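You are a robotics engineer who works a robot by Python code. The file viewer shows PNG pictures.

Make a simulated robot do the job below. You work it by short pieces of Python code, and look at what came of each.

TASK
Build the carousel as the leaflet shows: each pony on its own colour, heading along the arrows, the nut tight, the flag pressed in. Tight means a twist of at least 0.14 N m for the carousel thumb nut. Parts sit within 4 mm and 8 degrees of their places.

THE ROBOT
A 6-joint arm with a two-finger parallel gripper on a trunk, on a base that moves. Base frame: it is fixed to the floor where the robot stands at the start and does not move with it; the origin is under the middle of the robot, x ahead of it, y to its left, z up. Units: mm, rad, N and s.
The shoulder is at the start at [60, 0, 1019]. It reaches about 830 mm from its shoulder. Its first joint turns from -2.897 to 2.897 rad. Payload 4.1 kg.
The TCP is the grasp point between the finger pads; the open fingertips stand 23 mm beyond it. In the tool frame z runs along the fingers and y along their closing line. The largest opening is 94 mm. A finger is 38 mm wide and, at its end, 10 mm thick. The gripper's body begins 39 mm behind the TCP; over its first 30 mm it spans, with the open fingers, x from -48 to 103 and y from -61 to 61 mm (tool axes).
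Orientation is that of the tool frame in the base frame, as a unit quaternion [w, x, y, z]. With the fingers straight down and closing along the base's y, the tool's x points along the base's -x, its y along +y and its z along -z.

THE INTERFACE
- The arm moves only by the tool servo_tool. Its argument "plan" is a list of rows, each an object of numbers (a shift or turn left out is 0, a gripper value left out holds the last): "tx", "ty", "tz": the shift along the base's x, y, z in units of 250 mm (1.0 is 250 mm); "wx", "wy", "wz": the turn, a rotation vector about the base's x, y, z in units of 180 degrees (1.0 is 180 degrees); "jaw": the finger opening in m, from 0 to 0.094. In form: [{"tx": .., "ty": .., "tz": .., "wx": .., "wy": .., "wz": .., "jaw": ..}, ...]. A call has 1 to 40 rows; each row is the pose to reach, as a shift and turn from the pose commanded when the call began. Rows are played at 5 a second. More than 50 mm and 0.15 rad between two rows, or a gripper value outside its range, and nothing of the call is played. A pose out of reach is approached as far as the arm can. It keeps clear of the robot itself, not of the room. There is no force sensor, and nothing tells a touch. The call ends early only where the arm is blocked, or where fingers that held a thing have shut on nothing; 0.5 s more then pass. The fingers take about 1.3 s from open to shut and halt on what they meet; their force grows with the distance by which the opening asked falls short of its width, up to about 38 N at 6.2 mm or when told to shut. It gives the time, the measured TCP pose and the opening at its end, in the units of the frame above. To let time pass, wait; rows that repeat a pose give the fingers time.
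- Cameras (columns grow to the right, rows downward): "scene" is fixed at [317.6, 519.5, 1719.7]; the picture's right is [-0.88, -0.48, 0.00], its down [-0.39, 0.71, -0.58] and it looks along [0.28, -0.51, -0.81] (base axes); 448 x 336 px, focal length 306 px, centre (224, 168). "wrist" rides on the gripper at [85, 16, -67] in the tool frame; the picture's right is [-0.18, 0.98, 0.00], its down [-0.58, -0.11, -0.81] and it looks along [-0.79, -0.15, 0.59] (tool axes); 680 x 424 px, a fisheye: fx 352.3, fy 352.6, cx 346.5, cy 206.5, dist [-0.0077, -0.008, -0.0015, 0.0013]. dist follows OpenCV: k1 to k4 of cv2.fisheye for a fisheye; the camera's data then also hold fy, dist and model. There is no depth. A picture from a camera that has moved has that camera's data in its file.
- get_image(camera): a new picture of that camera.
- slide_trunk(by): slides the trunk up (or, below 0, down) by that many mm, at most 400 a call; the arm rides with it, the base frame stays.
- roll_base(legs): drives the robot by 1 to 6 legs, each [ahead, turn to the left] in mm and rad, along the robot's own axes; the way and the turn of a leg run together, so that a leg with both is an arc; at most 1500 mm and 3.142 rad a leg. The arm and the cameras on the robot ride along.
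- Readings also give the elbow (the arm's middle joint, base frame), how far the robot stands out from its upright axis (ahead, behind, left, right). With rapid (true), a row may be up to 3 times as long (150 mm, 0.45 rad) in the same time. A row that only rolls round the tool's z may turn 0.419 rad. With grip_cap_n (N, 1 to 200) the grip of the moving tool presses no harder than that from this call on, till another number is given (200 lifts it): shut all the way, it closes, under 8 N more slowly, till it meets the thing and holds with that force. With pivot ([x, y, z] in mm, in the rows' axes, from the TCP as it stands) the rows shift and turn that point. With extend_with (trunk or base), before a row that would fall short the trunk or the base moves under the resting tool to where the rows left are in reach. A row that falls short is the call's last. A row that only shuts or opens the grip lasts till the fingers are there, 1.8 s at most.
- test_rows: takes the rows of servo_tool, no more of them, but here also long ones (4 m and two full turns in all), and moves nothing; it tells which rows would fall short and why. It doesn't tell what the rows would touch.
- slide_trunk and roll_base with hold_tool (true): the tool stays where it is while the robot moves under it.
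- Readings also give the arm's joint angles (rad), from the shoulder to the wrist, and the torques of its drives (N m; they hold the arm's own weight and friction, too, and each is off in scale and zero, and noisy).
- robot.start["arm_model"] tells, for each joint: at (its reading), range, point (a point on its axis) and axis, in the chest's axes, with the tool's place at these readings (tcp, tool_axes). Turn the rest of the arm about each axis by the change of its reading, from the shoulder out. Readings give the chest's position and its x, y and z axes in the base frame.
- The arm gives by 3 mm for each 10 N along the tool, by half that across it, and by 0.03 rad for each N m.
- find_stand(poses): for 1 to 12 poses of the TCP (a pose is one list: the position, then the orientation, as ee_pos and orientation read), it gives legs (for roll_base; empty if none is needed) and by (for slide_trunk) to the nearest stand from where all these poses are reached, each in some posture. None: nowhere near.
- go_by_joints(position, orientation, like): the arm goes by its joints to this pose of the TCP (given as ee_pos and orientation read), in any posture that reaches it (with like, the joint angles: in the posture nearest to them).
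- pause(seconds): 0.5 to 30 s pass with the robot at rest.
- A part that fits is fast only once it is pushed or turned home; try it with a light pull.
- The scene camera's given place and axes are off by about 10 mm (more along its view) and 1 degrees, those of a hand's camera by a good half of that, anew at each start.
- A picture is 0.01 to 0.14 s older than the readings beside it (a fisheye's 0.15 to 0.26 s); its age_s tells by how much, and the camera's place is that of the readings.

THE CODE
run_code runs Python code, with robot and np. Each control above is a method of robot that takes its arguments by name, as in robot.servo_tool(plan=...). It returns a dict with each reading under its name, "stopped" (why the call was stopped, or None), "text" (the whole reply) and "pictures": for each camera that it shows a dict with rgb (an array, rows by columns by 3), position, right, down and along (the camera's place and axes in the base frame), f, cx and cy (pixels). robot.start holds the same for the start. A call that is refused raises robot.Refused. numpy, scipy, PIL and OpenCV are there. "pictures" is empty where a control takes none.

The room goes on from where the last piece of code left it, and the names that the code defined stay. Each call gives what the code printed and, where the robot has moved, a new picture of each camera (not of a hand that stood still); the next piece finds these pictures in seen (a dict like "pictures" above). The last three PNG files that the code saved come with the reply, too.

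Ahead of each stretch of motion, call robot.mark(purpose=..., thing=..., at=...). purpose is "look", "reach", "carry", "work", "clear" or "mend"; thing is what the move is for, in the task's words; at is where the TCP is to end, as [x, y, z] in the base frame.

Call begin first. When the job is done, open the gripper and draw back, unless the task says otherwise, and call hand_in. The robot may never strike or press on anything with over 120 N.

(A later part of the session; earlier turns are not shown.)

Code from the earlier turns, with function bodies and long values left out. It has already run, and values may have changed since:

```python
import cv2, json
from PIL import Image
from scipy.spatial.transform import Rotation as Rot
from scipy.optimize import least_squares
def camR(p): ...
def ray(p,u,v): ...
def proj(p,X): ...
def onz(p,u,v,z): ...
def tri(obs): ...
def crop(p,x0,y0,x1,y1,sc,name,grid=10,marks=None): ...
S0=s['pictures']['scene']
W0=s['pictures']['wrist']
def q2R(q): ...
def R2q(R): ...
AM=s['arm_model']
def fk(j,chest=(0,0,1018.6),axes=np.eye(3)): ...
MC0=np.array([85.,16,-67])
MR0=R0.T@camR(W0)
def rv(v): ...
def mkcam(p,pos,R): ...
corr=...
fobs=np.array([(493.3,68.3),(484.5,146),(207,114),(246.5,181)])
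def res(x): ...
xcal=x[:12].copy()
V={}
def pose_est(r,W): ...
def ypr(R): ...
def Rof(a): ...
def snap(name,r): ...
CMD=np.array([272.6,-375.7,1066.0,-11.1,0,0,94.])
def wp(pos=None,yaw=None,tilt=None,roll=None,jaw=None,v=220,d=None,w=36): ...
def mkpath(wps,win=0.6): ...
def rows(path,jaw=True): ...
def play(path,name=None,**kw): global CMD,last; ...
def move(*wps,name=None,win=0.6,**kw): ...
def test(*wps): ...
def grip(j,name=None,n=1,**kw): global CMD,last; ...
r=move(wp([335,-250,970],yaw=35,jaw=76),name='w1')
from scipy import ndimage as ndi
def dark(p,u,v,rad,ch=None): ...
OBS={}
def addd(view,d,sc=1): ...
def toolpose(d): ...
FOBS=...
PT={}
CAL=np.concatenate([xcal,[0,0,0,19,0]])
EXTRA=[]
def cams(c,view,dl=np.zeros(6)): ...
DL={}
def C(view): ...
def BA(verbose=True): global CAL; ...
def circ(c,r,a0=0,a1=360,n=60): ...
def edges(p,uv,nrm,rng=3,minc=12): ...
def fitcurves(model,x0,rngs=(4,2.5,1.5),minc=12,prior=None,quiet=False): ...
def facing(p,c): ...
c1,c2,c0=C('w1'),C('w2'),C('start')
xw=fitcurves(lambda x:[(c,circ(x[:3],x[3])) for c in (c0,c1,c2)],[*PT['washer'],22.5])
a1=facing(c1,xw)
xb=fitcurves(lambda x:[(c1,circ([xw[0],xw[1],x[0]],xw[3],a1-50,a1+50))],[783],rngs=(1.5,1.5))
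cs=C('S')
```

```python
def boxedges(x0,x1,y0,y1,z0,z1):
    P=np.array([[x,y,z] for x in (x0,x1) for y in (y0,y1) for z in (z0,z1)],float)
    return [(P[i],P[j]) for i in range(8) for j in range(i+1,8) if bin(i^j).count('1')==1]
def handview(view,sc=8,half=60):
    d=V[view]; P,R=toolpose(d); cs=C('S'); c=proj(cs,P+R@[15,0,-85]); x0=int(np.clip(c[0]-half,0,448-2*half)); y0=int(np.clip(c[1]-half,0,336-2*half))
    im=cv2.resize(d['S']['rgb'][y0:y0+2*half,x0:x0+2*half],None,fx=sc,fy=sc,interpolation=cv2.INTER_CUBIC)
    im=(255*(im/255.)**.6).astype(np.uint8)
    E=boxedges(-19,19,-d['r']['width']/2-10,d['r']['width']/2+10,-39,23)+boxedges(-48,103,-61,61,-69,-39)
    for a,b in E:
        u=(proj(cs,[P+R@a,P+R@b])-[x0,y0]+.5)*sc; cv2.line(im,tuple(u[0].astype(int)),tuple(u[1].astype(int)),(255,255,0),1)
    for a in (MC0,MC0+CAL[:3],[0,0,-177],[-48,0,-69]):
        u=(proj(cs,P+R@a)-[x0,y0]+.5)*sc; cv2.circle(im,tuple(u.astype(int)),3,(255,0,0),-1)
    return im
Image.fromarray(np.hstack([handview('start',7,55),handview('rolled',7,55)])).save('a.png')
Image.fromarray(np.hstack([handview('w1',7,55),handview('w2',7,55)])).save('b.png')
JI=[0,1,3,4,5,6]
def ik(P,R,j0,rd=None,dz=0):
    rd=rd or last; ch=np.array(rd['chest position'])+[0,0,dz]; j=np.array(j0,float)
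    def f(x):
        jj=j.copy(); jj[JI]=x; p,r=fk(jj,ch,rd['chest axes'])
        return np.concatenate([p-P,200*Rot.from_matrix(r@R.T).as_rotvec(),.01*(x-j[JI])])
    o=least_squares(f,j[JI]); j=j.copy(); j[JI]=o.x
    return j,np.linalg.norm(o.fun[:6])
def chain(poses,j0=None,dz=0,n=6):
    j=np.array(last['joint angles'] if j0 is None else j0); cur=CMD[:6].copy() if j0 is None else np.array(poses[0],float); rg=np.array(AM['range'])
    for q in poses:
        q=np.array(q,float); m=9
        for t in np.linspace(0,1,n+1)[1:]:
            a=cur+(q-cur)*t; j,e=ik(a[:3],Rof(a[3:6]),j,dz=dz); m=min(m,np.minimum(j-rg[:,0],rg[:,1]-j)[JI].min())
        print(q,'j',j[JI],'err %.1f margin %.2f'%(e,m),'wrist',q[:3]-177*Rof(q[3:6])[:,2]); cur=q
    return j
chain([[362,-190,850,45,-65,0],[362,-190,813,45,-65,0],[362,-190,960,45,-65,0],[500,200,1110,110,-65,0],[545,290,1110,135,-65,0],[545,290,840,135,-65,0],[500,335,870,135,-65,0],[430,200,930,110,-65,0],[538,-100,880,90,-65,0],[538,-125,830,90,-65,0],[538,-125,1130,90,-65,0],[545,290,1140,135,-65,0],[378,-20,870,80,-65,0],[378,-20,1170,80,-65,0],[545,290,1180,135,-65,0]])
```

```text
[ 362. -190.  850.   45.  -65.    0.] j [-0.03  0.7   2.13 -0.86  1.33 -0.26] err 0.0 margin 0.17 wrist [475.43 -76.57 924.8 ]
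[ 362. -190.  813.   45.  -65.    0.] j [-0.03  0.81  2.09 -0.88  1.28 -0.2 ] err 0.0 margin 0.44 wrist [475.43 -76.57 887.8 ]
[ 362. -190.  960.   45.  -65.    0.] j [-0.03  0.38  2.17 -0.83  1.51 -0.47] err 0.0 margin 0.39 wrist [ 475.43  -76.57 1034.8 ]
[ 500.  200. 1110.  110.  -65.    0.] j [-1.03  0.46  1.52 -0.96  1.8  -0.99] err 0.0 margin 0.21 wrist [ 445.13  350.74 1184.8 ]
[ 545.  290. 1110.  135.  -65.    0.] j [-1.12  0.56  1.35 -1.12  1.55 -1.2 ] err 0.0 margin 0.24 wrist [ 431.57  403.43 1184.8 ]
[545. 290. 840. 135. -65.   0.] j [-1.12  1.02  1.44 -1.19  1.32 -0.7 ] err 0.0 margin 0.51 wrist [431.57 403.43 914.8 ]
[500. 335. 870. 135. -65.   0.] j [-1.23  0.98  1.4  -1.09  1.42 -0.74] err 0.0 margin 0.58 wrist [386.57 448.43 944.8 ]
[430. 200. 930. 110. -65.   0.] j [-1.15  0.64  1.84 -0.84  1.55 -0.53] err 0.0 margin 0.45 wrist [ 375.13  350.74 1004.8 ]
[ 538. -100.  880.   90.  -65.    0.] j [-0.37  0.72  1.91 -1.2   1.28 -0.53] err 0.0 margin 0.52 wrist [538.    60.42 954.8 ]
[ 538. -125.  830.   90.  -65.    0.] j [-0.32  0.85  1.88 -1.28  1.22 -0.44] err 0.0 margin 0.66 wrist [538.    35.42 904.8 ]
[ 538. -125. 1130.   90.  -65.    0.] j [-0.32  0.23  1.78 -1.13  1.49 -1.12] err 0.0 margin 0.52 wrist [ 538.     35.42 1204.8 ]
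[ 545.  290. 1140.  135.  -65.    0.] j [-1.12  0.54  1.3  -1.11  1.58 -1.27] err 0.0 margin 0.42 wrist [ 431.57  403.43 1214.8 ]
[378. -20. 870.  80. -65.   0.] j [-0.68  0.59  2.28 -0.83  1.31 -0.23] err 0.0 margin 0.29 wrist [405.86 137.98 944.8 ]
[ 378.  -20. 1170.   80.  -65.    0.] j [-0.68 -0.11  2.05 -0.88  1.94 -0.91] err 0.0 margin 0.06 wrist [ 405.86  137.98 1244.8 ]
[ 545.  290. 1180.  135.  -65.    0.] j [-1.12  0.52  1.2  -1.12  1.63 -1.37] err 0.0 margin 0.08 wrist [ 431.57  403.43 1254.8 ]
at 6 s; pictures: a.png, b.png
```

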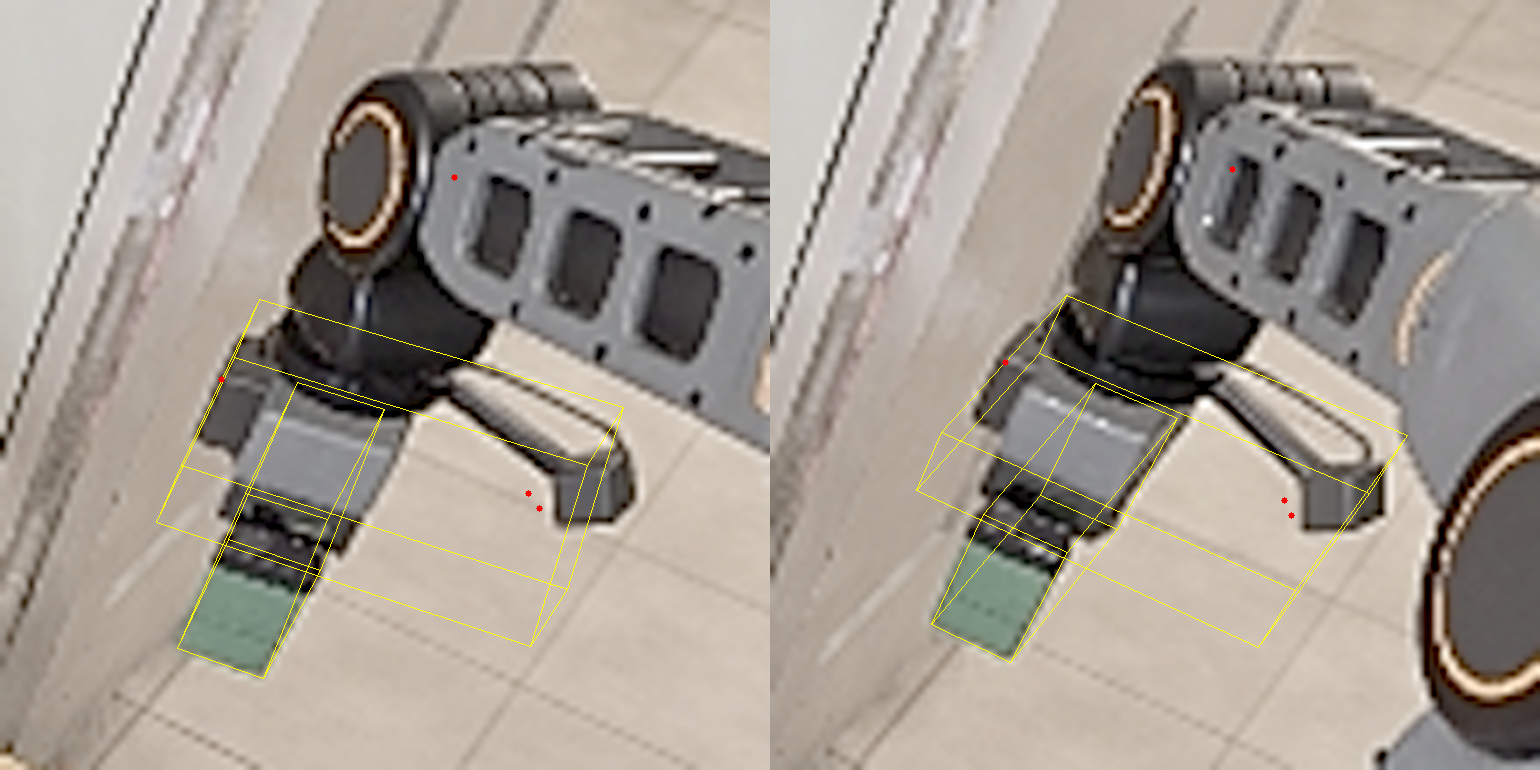

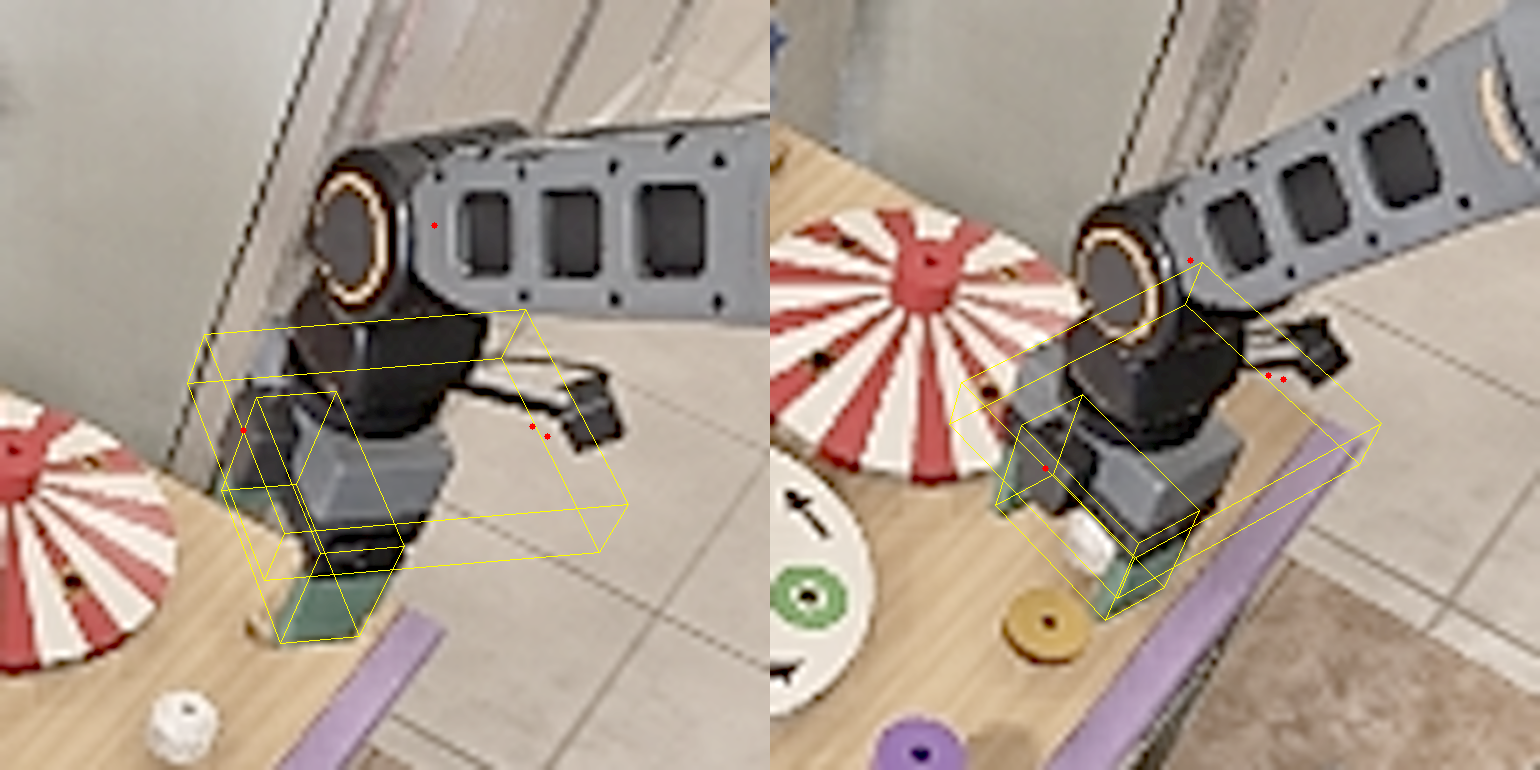

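```python
def samp_box(x0,x1,y0,y1,z0,z1,st=5):
    g=[np.linspace(a,b,max(2,int(abs(b-a)/st)+1)) for a,b in ((x0,x1),(y0,y1),(z0,z1))]
    P=np.stack(np.meshgrid(*g,indexing='ij'),-1); m=np.zeros(P.shape[:3],bool); m[[0,-1]]=1; m[:,[0,-1]]=1; m[:,:,[0,-1]]=1
    return P[m]
def samp_cyl(a,b,r,st=6):
    a=np.array(a,float); b=np.array(b,float); L=np.linalg.norm(b-a); d=(b-a)/L; u=np.cross(d,[.3,.5,.81]); u/=np.linalg.norm(u); v=np.cross(d,u)
    t=np.linspace(0,2*np.pi,int(6.3*r/st)+4)
    return np.vstack([a+d*s_+r*(np.outer(np.cos(t),u)+np.outer(np.sin(t),v)) for s_ in np.linspace(0,L,int(L/st)+2)])
HAND={'body':samp_box(-29,29,-54,54,-95,-39),'conn':samp_box(-48,-29,-22,22,-88,-42),'cam':samp_box(80,118,0,38,-98,-60),'link':samp_cyl([0,0,-90],[0,0,-160],44)}
def cyld(X,c):
    x,y,z0,z1,r=c; dr=np.hypot(X[:,0]-x,X[:,1]-y)-r; dz=np.maximum(z0-X[:,2],X[:,2]-z1)
    return (np.hypot(np.maximum(dr,0),np.maximum(dz,0))+np.minimum(np.maximum(dr,dz),0)).min()
OB={'tray':(480,-230,700,784,400),'column':(378.3,-22.8,784,892,20),'nut':(352.3,-257.8,784,813,20),'flag':(325,-362,784,880,30),'disc':(538.4,-129.7,784,800,98),'hub':(538.4,-129.7,784,830,19),'canopy':(496,-350,784,800,100),'canopy2':(496,-350,784,825,70),'canhub':(496,-350,784,853,19),'base':(551,286,779,811,106),'axle':(551,286,811,1062,4),'pY':(705,-121,784,1000,6),'pP':(683,-221,784,1000,6),'pG':(661,-321,784,1000,6),'pB':(639,-422,784,1000,6)}
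def check(path,lim=30,held=None,dz=0,j0=None):
    j=np.array(last['joint angles'] if j0 is None else j0); rg=np.array(AM['range']); best={}; m=9; dj=0
    for i,q in enumerate(path):
        R=Rof(q[3:6]); j1,e=ik(q[:3],R,j,dz=dz); dj=max(dj,np.abs(j1-j).max()); j=j1; m=min(m,np.minimum(j-rg[:,0],rg[:,1]-j)[JI].min())
        if e>1: print('ik err',i,e)
        h=q[6]/2; parts=dict(HAND); parts['fing']=np.vstack([samp_box(-19,19,s_*h,s_*(h+11),0,23,4) for s_ in (1,-1)]+[samp_box(-19,19,s_*h,s_*(h+14),-39,0,4) for s_ in (1,-1)])
        if held is not None: parts['held']=held
        parts={k:X@R.T+q[:3] for k,X in parts.items()}
        w=q[:3]-177*R[:,2]; ax=R@rv([0,0,-j[6]])@[0,1,0]; fd=rv(-ax*j[5])@R[:,2]
        parts['j5']=samp_cyl(w-60*ax,w+60*ax,38); parts['fore']=samp_cyl(w,w-250*fd,55,10)
        for k,X in parts.items():
            for o,c in OB.items():
                d=cyld(X,c)
                if d<best.get((k,o),(lim,))[0]: best[k,o]=(round(float(d),1),i)
    print('rows',len(path),'joint margin %.2f max step %.2f'%(m,dj),'end j',j[JI]); print(' ',best); return j
def fdir(yaw): return -np.array([np.cos(np.radians(yaw)),np.sin(np.radians(yaw)),0])   # where the fingers point at negative tilt
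G=np.array([356.4,-195.3,812.5])-7.3*fdir(45)
p=mkpath([wp(G+[0,0,35],yaw=45,tilt=-63,jaw=60,w=34)]); j=check(p); check([np.r_[G,45,-63,0,60]],j0=j)
t=robot.test_rows(plan=rows(p))['text']; print(t)
if 'every row' in t:
    robot.mark(purpose='reach',thing='carousel washer',at=G.round().tolist())
    play(p,'w3'); crop(V['w3']['W'],0,0,680,300,2,'a.png',grid=40); Image.fromarray(handview('w3')).save('b.png')
```

```text
rows 13 joint margin 0.17 max step 0.25 end j [-0.02  0.69  2.14 -0.86  1.29 -0.27]
  {('fing', 'nut'): (23.3, 12), ('j5', 'column'): (28.8, 12)}
rows 1 joint margin 0.46 max step 0.11 end j [-0.02  0.8   2.1  -0.88  1.25 -0.21]
  {('body', 'tray'): (20.4, 0), ('body', 'disc'): (15.6, 0), ('conn', 'tray'): (4.8, 0), ('conn', 'disc'): (4.2, 0), ('link', 'disc'): (15.0, 0), ('fing', 'tray'): (1.1, 0), ('fing', 'nut'): (7.5, 0), ('j5', 'column'): (22.3, 0)}
every row is in reach
w3 stopped None width 61.1 clock 8.9
 cmd [ 361.56 -190.14  847.5    45.    -63.      0.     60.  ]
 ee  [ 360.3 -190.2  846. ] [ 44.77 -63.15  -0.38]
 fk  [ 361.12 -189.94  846.42] [ 44.63 -63.28  -0.36]
 cam [ 362.45 -191.16  845.83] [ 44.69 -63.1   -0.33]
 j [-0.023, 0.693, 0.0, 2.14, -0.862, 1.295, -0.258] tq [-0.17, -13.25, -0.22, -1.64, -0.42, 1.35, 0.14] chest [55.2, -4.3, 1018.7]
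at 9 s; pictures: scene, wrist, a.png, b.png
```

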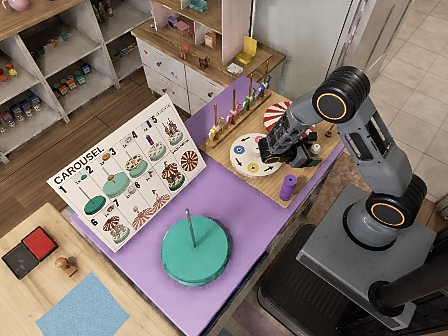

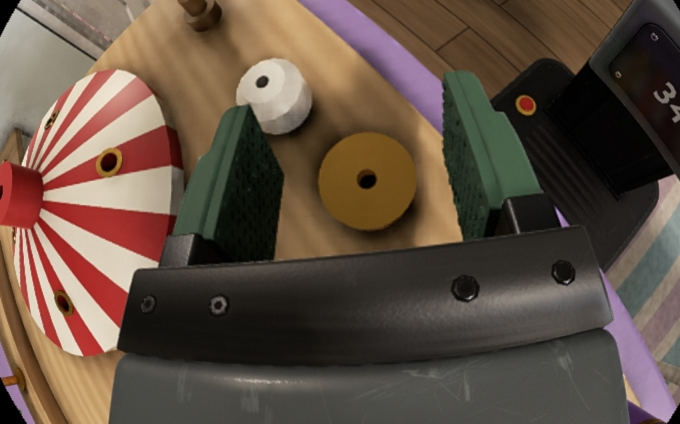

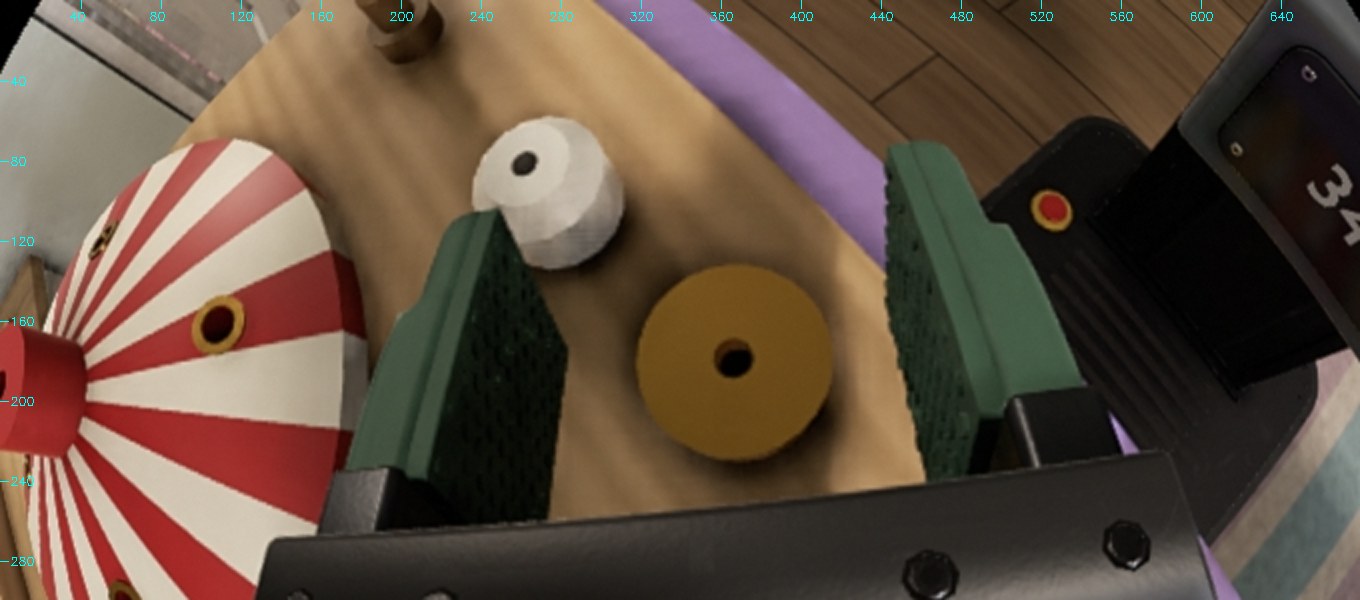

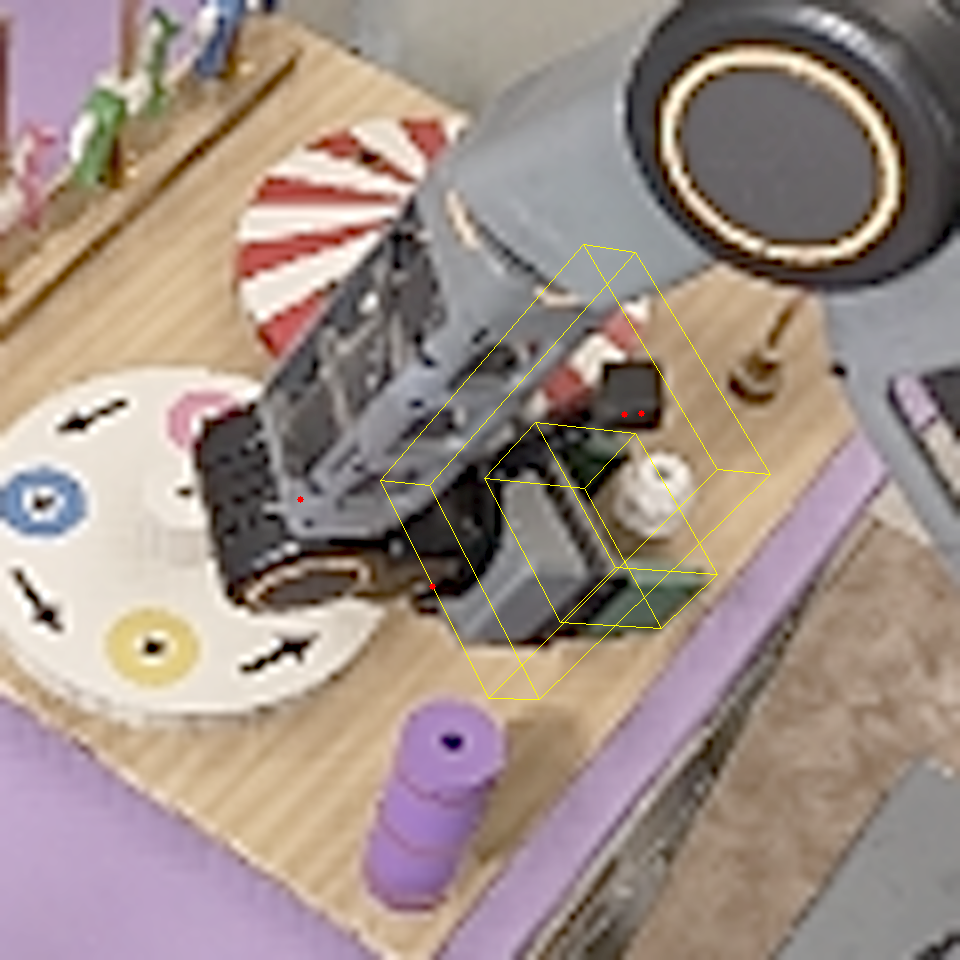

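```python
c3=C('w3')
print('pred',{k:proj(c3,PT[k]) for k in ('washer','nut','cA')})
x3=fitcurves(lambda x:[(c3,circ([x[0],x[1],793.5],x[2]))],[*onz(c3,367,180.5,793.5)[:2],22.5],minc=6)
OBS['w3','washer']=(proj(c3,[x3[0],x3[1],793.5]),.3)
addd('w3',{'nut':(524,162,10),'cA':(218,324,12)},2)
print({k:OBS['w3',k][0] for k in ('washer','nut','cA')})
FOBS.append((61.1,np.array([(887,147),(885,303),(497,209),(568,347)])/2-.25))
def ex_flat(X,cs):
    h=np.array([X[k] for k in ('bluehole','yellowhole','greenhole','pinkhole')]); c=np.array([X[k] for k in ('cA','cB','cD')])
    rc=np.linalg.norm((c-X['canopy'])[:,:2],axis=1)
    return np.r_[(h[:,2]-h[:,2].mean())/.2,(h.mean(0)-X['plat'])[:2]/.2,(c[:,2]-c[:,2].mean())/.3,(rc-rc.mean())/.3]
EXTRA.append(ex_flat)
BA()
c3=C('w3')
for v in ('start','w1','w2','w3'):
    c=C(v); fitcurves(lambda x:[(c,circ([x[0],x[1],PT['washer'][2]],x[2]))],[*PT['washer'][:2],22.5],minc=6)
print('P',c3['P'],'rel',PT['washer']-c3['P'])
```

```text
pred {'washer': array([369.62, 189.83]), 'nut': array([264.27,  93.66]), 'cA': array([109.84, 173.49])}
  fit n 56 med 0.23 in 0.86 [ 353.45 -199.75   22.55]
{'washer': array([366.25, 178.79]), 'nut': array([261.78,  81.57]), 'cA': array([108.47, 162.08])}
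cost 30.517355707059153 95
mount [ 81.08  12.74 -70.86] [0.7  0.29 0.65] [-0.43 -0.45  0.29] [0.14 0.15 0.18] intr -0.04919807696622123 [ 0.54  0.12 18.24  1.65]
scene [ 0.71 -4.94 -5.5 ] [ 1.73  0.81 -0.11]
bluehole [ 598.83 -117.96  805.09] [1.45 1.24 1.17]
cA [ 434.53 -316.45  815.63] [0.58 0.5  0.71]
cB [ 526.34 -294.15  815.72] [1.07 0.69 0.79]
cD [ 456.56 -408.55  815.7 ] [0.92 0.68 0.8 ]
canopy [ 491.69 -351.59  858.58] [0.85 0.61 0.81]
col [376.52 -26.83 894.96] [1.1  1.49 1.34]
greenhole [ 470.12 -149.22  805.07] [0.92 0.82 1.16]
nut [ 349.63 -259.68  818.79] [0.37 0.38 0.66]
pinkhole [ 549.55 -198.33  805.09] [1.23 0.84 1.16]
plat [ 534.45 -133.61  835.23] [1.11 0.95 1.11]
tray [356.44  14.89 788.39] [1.39 2.31 2.26]
washer [ 354.53 -197.89  798.43] [0.35 0.42 0.76]
yellowhole [519.3  -69.15 805.11] [1.17 1.19 1.17]
rolled [-0.1  -0.32  0.  ] [-0.02  0.   -0.03]
start [0.14 0.08 0.05] [ 0.01 -0.02  0.02]
w1 [-0.04  0.97 -0.49] [0.01 0.02 0.08]
w2 [-0.07 -0.99  1.26] [-0.02 -0.   -0.08]
w3 [ 0.07  0.25 -0.33] [0.01 0.   0.  ]
res ('f', 93.9) [-1.29  0.24 -0.88  1.24  0.64 -0.19  0.01 -2.26]
res ('f', 76.7) [-0.89  0.03  0.49  1.2   0.45 -0.23 -0.59  0.02]
res ('f', 64.1) [-0.4  -0.35  0.86 -0.06  0.25 -0.11 -0.9  -0.19]
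res ('f', 61.1) [ 0.01 -0.92  1.1   0.37  0.74 -0.52 -0.96 -0.22]
res ('w1', 'tray') [-0.79  0.  ]
  fit n 40 med 0.1 in 1.0 [ 354.5  -197.56   22.24]
  fit n 60 med 0.1 in 1.0 [ 354.62 -197.64   22.22]
  fit n 60 med 0.11 in 1.0 [ 354.48 -197.99   22.19]
  fit n 57 med 0.23 in 0.88 [ 354.51 -197.88   22.17]
P [ 361.3  -189.99  845.89] rel [ -6.77  -7.9  -47.46]
at 9 s; pictures: none, as the robot has not moved
```

```python
def toolcam(view):
    T=mkcam(V[view]['W'],MC0+CAL[:3],rv(CAL[3:6])@MR0); T['f']*=1+CAL[12]; T['fy']*=1+CAL[12]; T['cx']+=CAL[13]; T['cy']+=CAL[14]; return T
rowsf=[]
mc=MC0+CAL[:3]
for v in ('start','rolled','w1','w2','w3'):
    T=toolcam(v); w=V[v]['r']['width']; o=[w]
    for sg in (1,-1):
        xs=np.linspace(-14,14,60)
        x=fitcurves(lambda x:[(T,np.stack([xs,x[0]+x[1]*xs/14,np.full(60,23.)],1))],[sg*(w/2+1.6),0],quiet=True); o+=list(x)
    rowsf.append(o); print(v,np.array(o),'gap',o[1]-o[3],'mid',(o[1]+o[3])/2)
rowsf=np.array(rowsf); pf=np.polyfit(rowsf[:,0],rowsf[:,1]-rowsf[:,3],1); print(pf.tolist(), rowsf[:,1]-rowsf[:,3]-np.polyval(pf,rowsf[:,0]))
k=1/pf[0]
for c in ([18.2,0,23],[-18.2,0,23]): print(mc+(np.array(c)-mc)*k)
T=toolcam('w3'); h=61.1/2+1.65
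mk=proj(T,[[18.2,h,23],[-18.2,h,23],[18.2,-h,23],[-18.2,-h,23],[18.2,h,0],[-18.2,h,0],[18.2,-h,0],[-18.2,-h,0],[18.2,h,-23],[18.2,-h,-23]])
im=(255*(T['rgb']/255.)**.55).astype(np.uint8)
crop(im,160,50,540,270,4,'a.png',grid=20,marks=mk)
```

```text
start [ 93.9   48.92  -0.   -48.99   0.26] gap 97.9073918795043 mid -0.03867133876232032
rolled [ 93.9   48.92  -0.03 -48.85   0.19] gap 97.7607761631076 mid 0.034889815515619205
w1 [ 76.7   39.84  -0.05 -40.07   0.03] gap 79.90841628807854 mid -0.11661984136366144
w2 [ 64.1   33.31   0.03 -33.61   0.05] gap 66.92190696038898 mid -0.14808197294699
w3 [ 61.1   31.73  -0.02 -32.06   0.  ] gap 63.786045524845164 mid -0.16277783968131132
[1.037834776164058, 0.3680649089581955] [ 0.09 -0.06 -0.06  0.03  0.01]
[20.49  0.46 19.58]
[-14.58   0.46  19.58]
at 9 s; pictures: a.png
```

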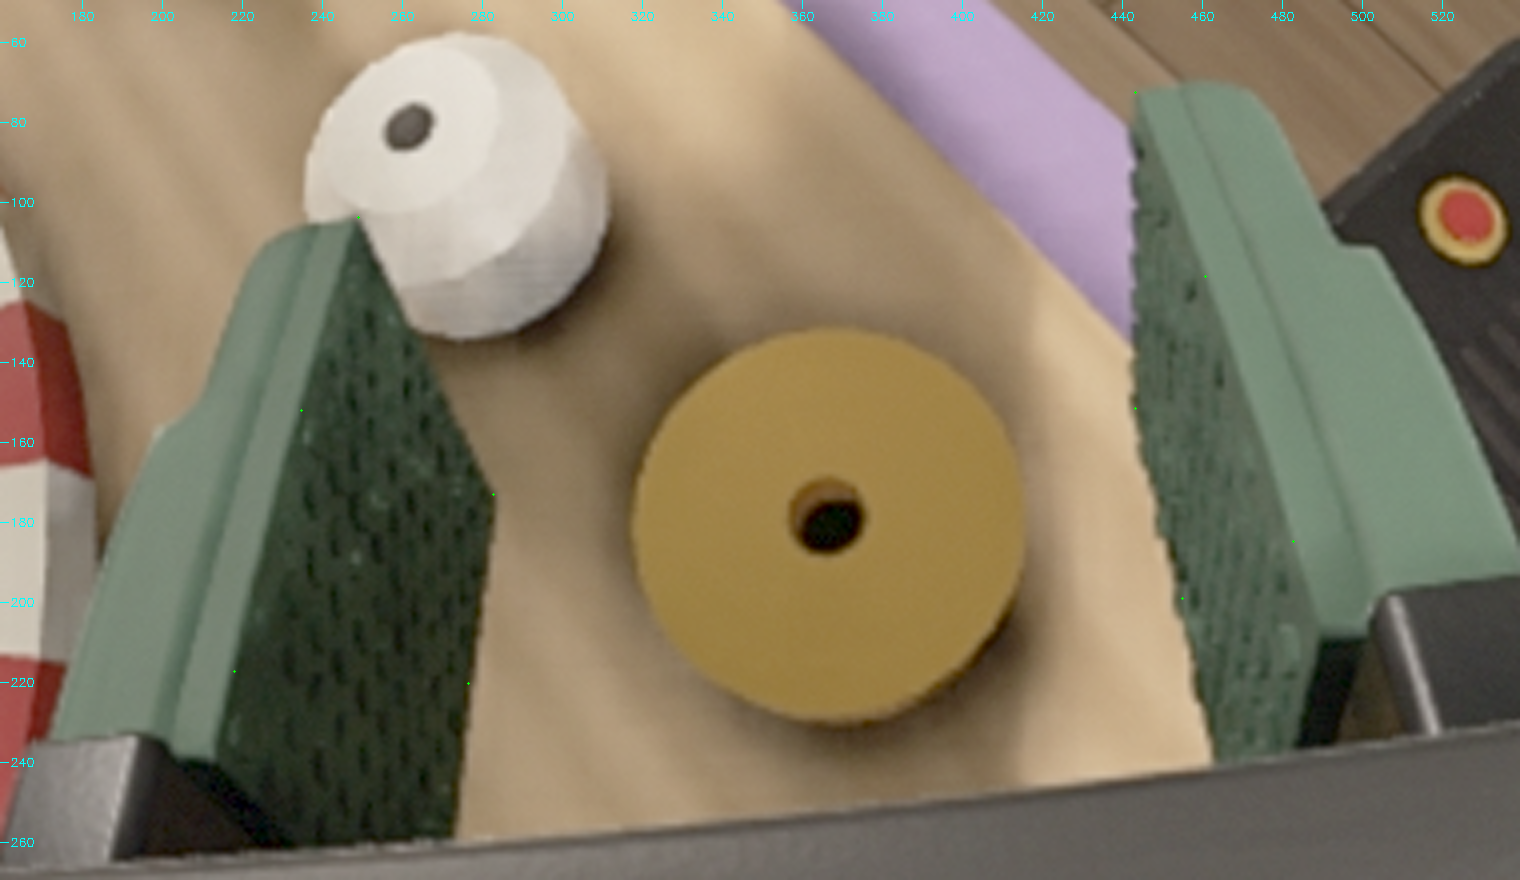

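```python
CAL=np.r_[CAL,22.]; 
def BA(verbose=True):
    global CAL
    views=sorted({v for v,_ in OBS if v!='S'}); pts=sorted({k for _,k in OBS if sum(1 for a in OBS if a[1]==k)>1})
    for k in pts:
        if k not in PT: PT[k]=tri([(C(v),*OBS[v,kk][0]) for v,kk in OBS if kk==k])[0]
    nv=len(views); nc=len(CAL)
    byv={v:[k for vv,k in OBS if vv==v and k in pts] for v in views+['S']}
    def res(x,ret=False):
        c=x[:nc]; dl=x[nc:nc+6*nv].reshape(-1,6); X=dict(zip(pts,x[nc+6*nv:].reshape(-1,3)))
        r=[c[:3]/6,c[3:6]/.01,c[6:9]/12,c[9:12]/.02,c[12:15]/[.003,1,1],[(c[15]-19)/2,(c[16]-.18)/.2,(c[17]-22)/3],(dl/[.4,.4,.4,.001,.001,.001]).ravel()]
        T=mkcam(W0,MC0+c[:3],rv(c[3:6])@MR0); T['f']*=1+c[12]; T['fy']*=1+c[12]; T['cx']+=c[13]; T['cy']+=c[14]
        out={}
        for w,fo in FOBS:
            h=w/2+c[16]; z=c[17]; e=proj(T,[[c[15],h,z],[-c[15],h,z],[c[15],-h,z],[-c[15],-h,z]])-fo; r.append(e.ravel()/1.2); out['f',w]=e.ravel()
        cs={}
        for i,v in enumerate(views+['S']):
            cs[v]=cams(c,v,dl[i] if v!='S' else None)
            if not byv[v]: continue
            e=np.atleast_2d(proj(cs[v],[X[k] for k in byv[v]]))-np.array([OBS[v,k][0] for k in byv[v]])
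            r.append((e/np.array([OBS[v,k][1] for k in byv[v]])[:,None]).ravel())
            for k,ee in zip(byv[v],e): out[v,k]=ee
        for f in EXTRA: r.append(np.ravel(f(X,cs)))
        return out if ret else np.concatenate(r)
    x0=np.concatenate([CAL]+[DL.get(v,np.zeros(6)) for v in views]+[PT[k] for k in pts])
    o=least_squares(res,x0,x_scale='jac',loss='soft_l1',f_scale=2); x=o.x
    sd=np.sqrt(np.diag(np.linalg.inv(o.jac.T@o.jac)))
    CAL=x[:nc]
    for i,v in enumerate(views): DL[v]=x[nc+6*i:nc+6*i+6]
    print('cost',o.cost,len(o.fun)-len(x)); print('mount',MC0+CAL[:3],sd[:3],np.degrees(CAL[3:6]),np.degrees(sd[3:6]),'intr',CAL[12]*100,CAL[13:]); print('scene',CAL[6:9],np.degrees(CAL[9:12]))
    for i,k in enumerate(pts):
        j=nc+6*nv+3*i; PT[k]=x[j:j+3]
        if verbose: print(k,PT[k],sd[j:j+3])
    if verbose:
        for v in views: print(v,DL[v][:3],np.degrees(DL[v][3:]))
    for k,e in res(x,True).items():
        if np.abs(e).max()>(2 if k[0]=='f' else .7): print('res',k,e)
BA()
c3=C('w3')
print('P',c3['P'],'rel',PT['washer']-c3['P'],'pad corner',c3['P']+c3['R']@[-CAL[15],0,CAL[17]])
```

```text
cost 32.35335357513098 95
mount [ 78.71  12.32 -72.61] [0.69 0.28 0.98] [-0.5  -0.38  0.36] [0.14 0.15 0.17] intr -0.2510617794863571 [ 0.55  0.84 17.77  0.68 19.14]
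scene [ 2.76  0.37 -3.14] [ 1.65  0.78 -0.18]
bluehole [ 601.71 -116.79  804.52] [1.68 1.3  1.13]
cA [ 436.62 -316.37  814.99] [0.8  0.51 0.64]
cB [ 528.88 -294.1   815.1 ] [1.3  0.69 0.73]
cD [ 458.5  -409.12  815.1 ] [1.03 0.68 0.75]
canopy [ 494.03 -351.88  858.26] [1.06 0.6  0.79]
col [378.68 -24.6  895.26] [1.18 1.66 1.35]
greenhole [ 472.47 -148.02  804.51] [1.1  0.92 1.12]
nut [ 351.35 -258.96  818.05] [0.55 0.45 0.61]
pinkhole [ 552.11 -197.67  804.51] [1.43 0.87 1.12]
plat [ 537.06 -132.47  834.87] [1.33 1.03 1.09]
tray [358.    17.35 788.17] [1.43 2.49 2.29]
washer [ 356.26 -196.75  797.8 ] [0.54 0.58 0.69]
yellowhole [521.89 -67.53 804.55] [1.36 1.32 1.13]
rolled [-0.19 -0.24 -0.07] [-0.03  0.02 -0.03]
start [0.05 0.22 0.11] [ 0.01 -0.02  0.03]
w1 [-0.15  0.82 -0.73] [0.03 0.03 0.07]
w2 [ 0.16 -1.6   0.31] [-0.01  0.   -0.08]
w3 [0.12 0.17 0.22] [-0.01 -0.    0.02]
res ('w1', 'tray') [-0.76  0.1 ]
res ('S', 'tray') [0.71 0.42]
P [ 361.35 -190.07  846.44] rel [ -5.09  -6.68 -48.64] pad corner [ 354.99 -196.54  821.95]
at 9 s; pictures: none, as the robot has not moved
```

```python
G=CMD[:3]+[-1.4,-2.8,-30.5]
robot.mark(purpose='reach',thing='carousel washer',at=G.round().tolist())
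move(wp(G,v=50),name='w4')
r=grip(0,name='w5',grip_cap_n=15)
ims=[cv2.resize((255*(V[v]['W']['rgb'][50:270,190:540]/255.)**.6).astype(np.uint8),None,fx=3,fy=3,interpolation=cv2.INTER_CUBIC) for v in ('w4','w5')]
Image.fromarray(np.vstack(ims)).save('a.png')
```

```text
w4 stopped None width 61.1 clock 10.5
 cmd [ 360.16 -192.94  817.     45.    -63.      0.     60.  ]
 ee  [ 361.  -194.8  818.1] [ 44.74 -63.22  -0.23]
 fk  [ 361.34 -194.2   817.72] [ 44.54 -63.13  -0.57]
 cam [ 360.12 -195.67  817.53] [ 44.66 -63.13  -0.27]
 j [-0.012, 0.782, 0.0, 2.108, -0.887, 1.253, -0.213] tq [0.14, -14.27, -0.25, -1.27, -0.31, 1.23, 0.15] chest [55.2, -4.4, 1018.8]
w5 stopped None width 40.5 clock 12.1
 cmd [ 360.16 -192.94  817.     45.    -63.      0.      0.  ]
 ee  [ 361.1 -194.5  817.8] [ 44.77 -63.15  -0.38]
 fk  [ 361.04 -194.04  817.18] [ 44.46 -63.2   -0.6 ]
 cam [ 360.19 -195.48  817.26] [ 44.6  -63.19  -0.34]
 j [-0.012, 0.784, 0.0, 2.108, -0.887, 1.253, -0.211] tq [-0.3, -13.55, -0.39, -1.56, -0.28, 1.36, 0.21] chest [55.3, -4.3, 1018.8]
at 12 s; pictures: scene, wrist, a.png
```

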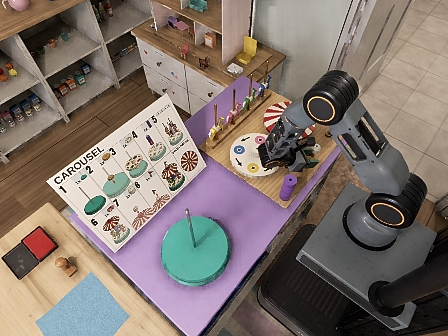

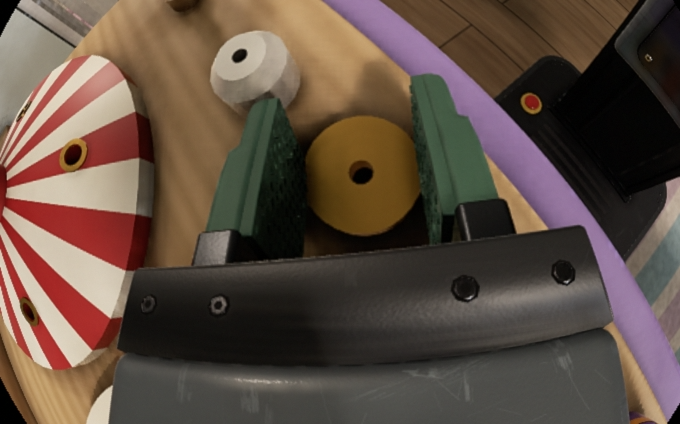

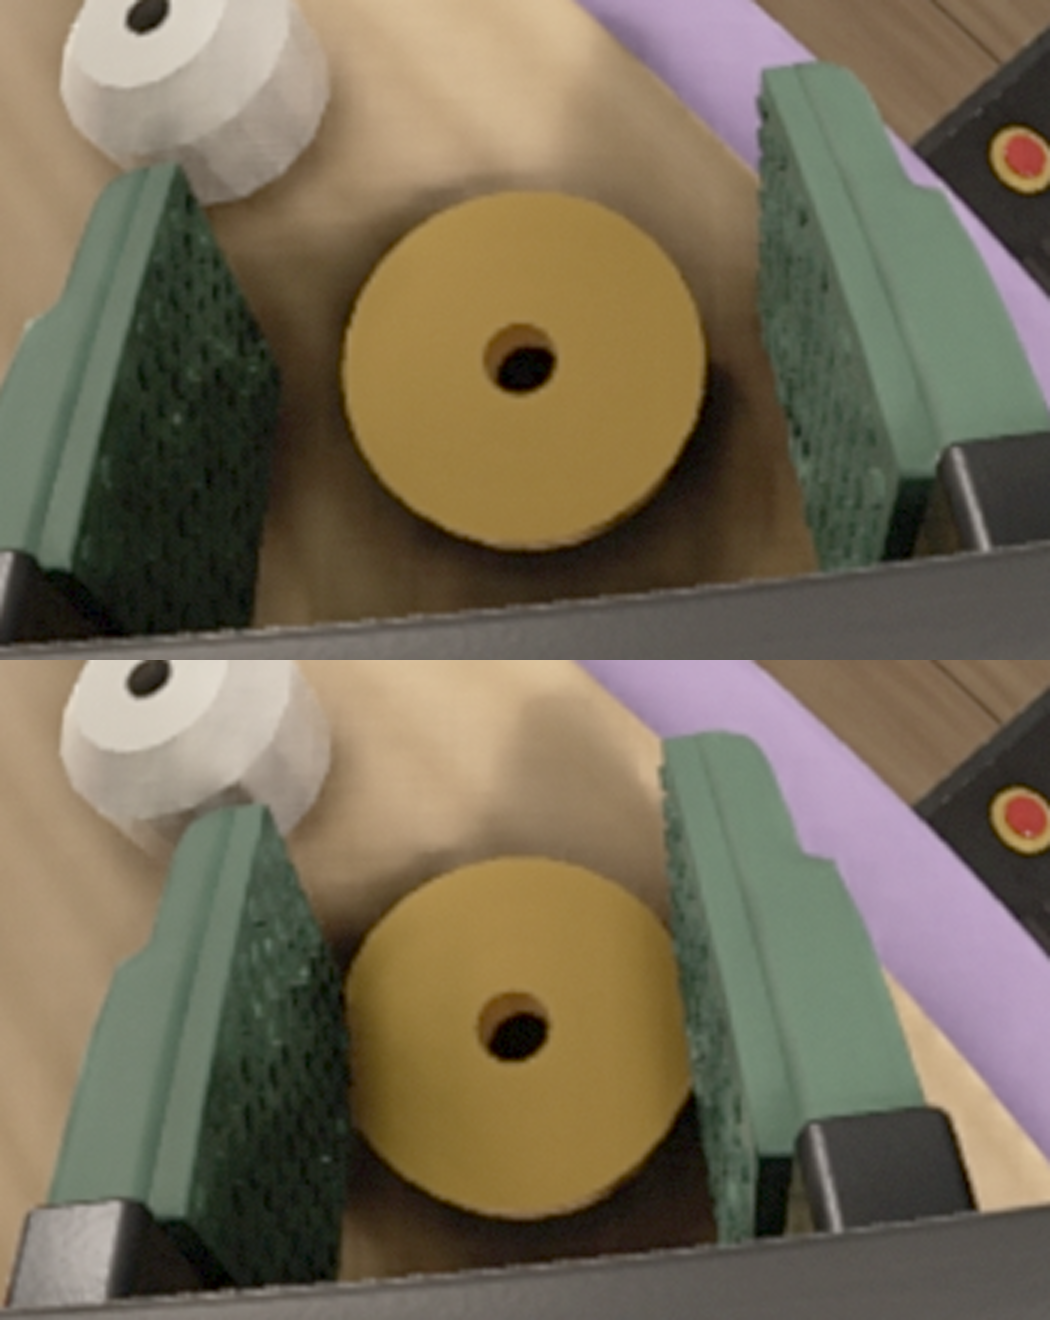

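```python
for k in OB:
    o=list(OB[k]); o[2]+=4.5; o[3]+=4.5; OB[k]=tuple(o)
p=mkpath([wp(d=[0,0,40],v=90),wp([375,-160,990],yaw=55),wp([450,225,1125],yaw=138,w=38)])
j=check(p); t=robot.test_rows(plan=rows(p))['text']; print(t)
def camat(q):
    R=Rof(q[3:6]); return mkcam(W0,q[:3]+R@(MC0+CAL[:3]),R@rv(CAL[3:6])@MR0)
print(proj(camat(p[-1]),[[551,288,1065],[551,288,815]]))
if 'every row' in t:
    robot.mark(purpose='carry',thing='carousel washer',at=[545,292,845])
    play(p,'w6'); crop(V['w6']['W'],0,0,680,300,2,'a.png',grid=40)
```

```text
rows 20 joint margin 0.31 max step 0.12 end j [-1.2   0.18  1.85 -1.08  1.51 -1.09]
  {('body', 'tray'): (23.3, 0), ('body', 'disc'): (19.5, 0), ('conn', 'tray'): (7.8, 0), ('conn', 'disc'): (7.6, 0), ('link', 'disc'): (18.2, 0), ('fing', 'tray'): (4.1, 0), ('fing', 'nut'): (18.8, 0), ('j5', 'column'): (23.7, 0)}
every row is in reach
[[170.74 169.3 ]
 [296.51 218.35]]
w6 stopped None width 40.5 clock 16.7
 cmd [ 450.  225. 1125.  138.  -63.    0.    0.]
 ee  [ 447.7  225.5 1124.4] [138.01 -63.05   0.39]
 fk  [ 449.47  225.61 1124.53] [138.01 -63.06   0.36]
 cam [ 447.2   225.75 1124.26] [138.27 -62.98   0.63]
 j [-1.204, 0.182, 0.0, 1.841, -1.073, 1.515, -1.093] tq [0.32, -11.2, -0.09, -6.03, -1.24, 0.73, 0.26] chest [55.3, -4.3, 1018.7]
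at 17 s; pictures: scene, wrist, a.png
```

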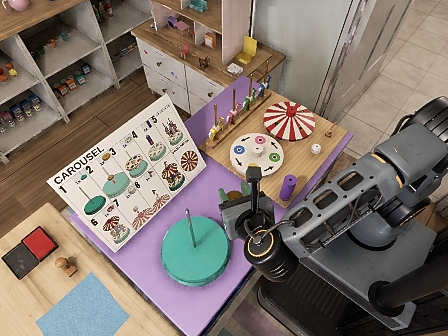

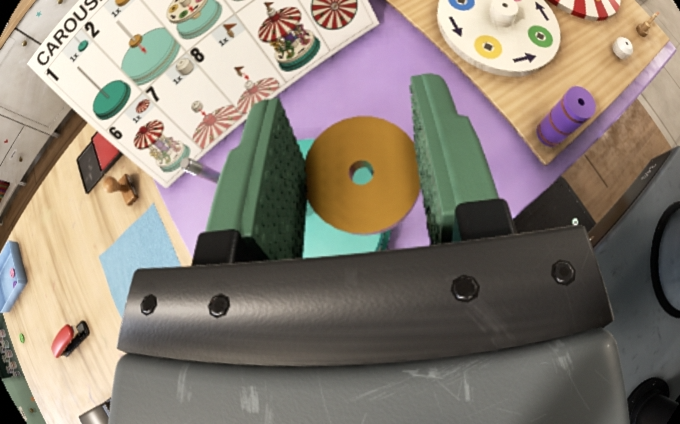

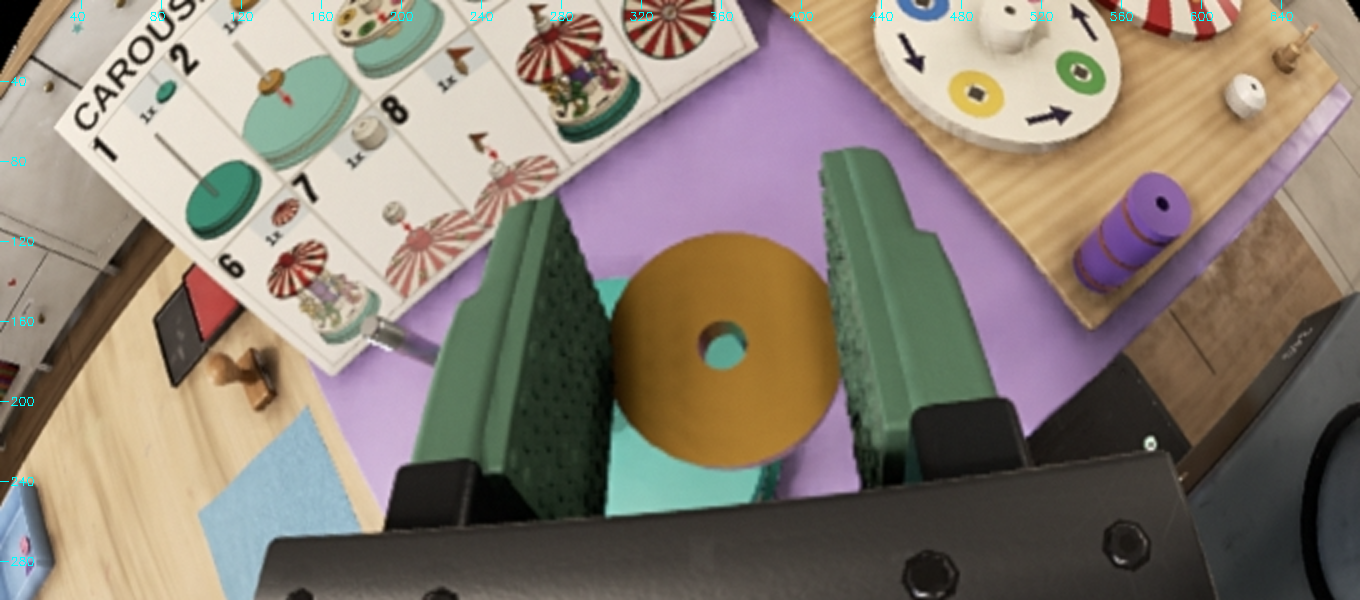

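```python
c4=C('w4')
x4=fitcurves(lambda x:[(c4,circ([x[0],x[1],797.8],x[2]))],[*onz(c4,364,173,797.8)[:2],22.2],minc=6)
OBS['w4','washer']=(proj(c4,[x4[0],x4[1],797.8]),.3)
addd('w4',{'nut':(239,54,12),'cA':(73,154,12)})
addd('w6',{'nut':(1254,87,3.5),'col':(1162,203,6),'yellowhole':(976,93,6.5),'greenhole':(1080,72,6),'plat':(1011,10,5)},2)
OBS['w6','tray']=(np.array([545.5,162]),1.2)
BA()
c6=C('w6')
crop(c6,165,145,235,200,14,'a.png')
crop(V['w6']['S'],175,200,205,255,18,'b.png',grid=5)
crop(c6,20,0,400,200,4,'c.png',grid=0)
print(tri([(c6,183,163),(C('S'),186.1,209)]))
```

```text
fit n 57 med 0.16 in 0.93 [ 357.16 -197.66   22.25]
cost 42.477096989706965 113
mount [ 78.75  12.63 -70.75] [0.62 0.22 0.77] [-0.36 -0.35  0.3 ] [0.13 0.14 0.16] intr -0.1057075312819696 [ 0.81  1.22 17.77  0.71 21.26]
scene [  2.46  -2.87 -13.33] [ 1.43  0.81 -0.18]
bluehole [ 598.82 -118.72  803.71] [0.95 0.81 0.73]
cA [ 435.05 -316.76  814.9 ] [0.58 0.42 0.54]
cB [ 526.5  -294.53  814.94] [0.96 0.56 0.63]
cD [ 457.03 -408.86  814.95] [0.83 0.59 0.66]
canopy [ 492.06 -351.9   857.81] [0.79 0.5  0.68]
col [377.56 -26.64 893.32] [0.54 0.63 0.72]
greenhole [ 470.64 -149.74  803.72] [0.59 0.47 0.71]
nut [ 350.44 -259.91  817.74] [0.4  0.33 0.51]
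pinkhole [ 549.88 -198.92  803.73] [0.82 0.57 0.73]
plat [ 534.72 -134.3   833.88] [0.64 0.51 0.72]
tray [357.1   13.28 787.64] [1.   1.27 1.43]
washer [ 355.37 -198.24  797.34] [0.38 0.37 0.61]
yellowhole [519.4  -70.05 803.74] [0.66 0.59 0.72]
rolled [ 0.06 -0.07  0.09] [-0.01 -0.02 -0.02]
start [0.19 0.24 0.12] [ 0.01 -0.04  0.04]
w1 [-0.35  0.45 -0.79] [0.02 0.04 0.07]
w2 [-0.23 -2.4   0.56] [-0.02  0.01 -0.09]
w3 [ 0.42 -0.14  0.  ] [-0.01 -0.02 -0.02]
w4 [-0.39  0.5  -0.16] [0.02 0.02 0.04]
w6 [ 0.3  -0.07  0.06] [-0.01 -0.03  0.04]
res ('w1', 'tray') [-0.9   0.23]
res ('w6', 'tray') [0.18 1.12]
res ('S', 'tray') [0.82 0.07]
(array([ 547.63,  278.17, 1064.15]), array([0.34, 0.34]))
at 17 s; pictures: a.png, b.png, c.png
```

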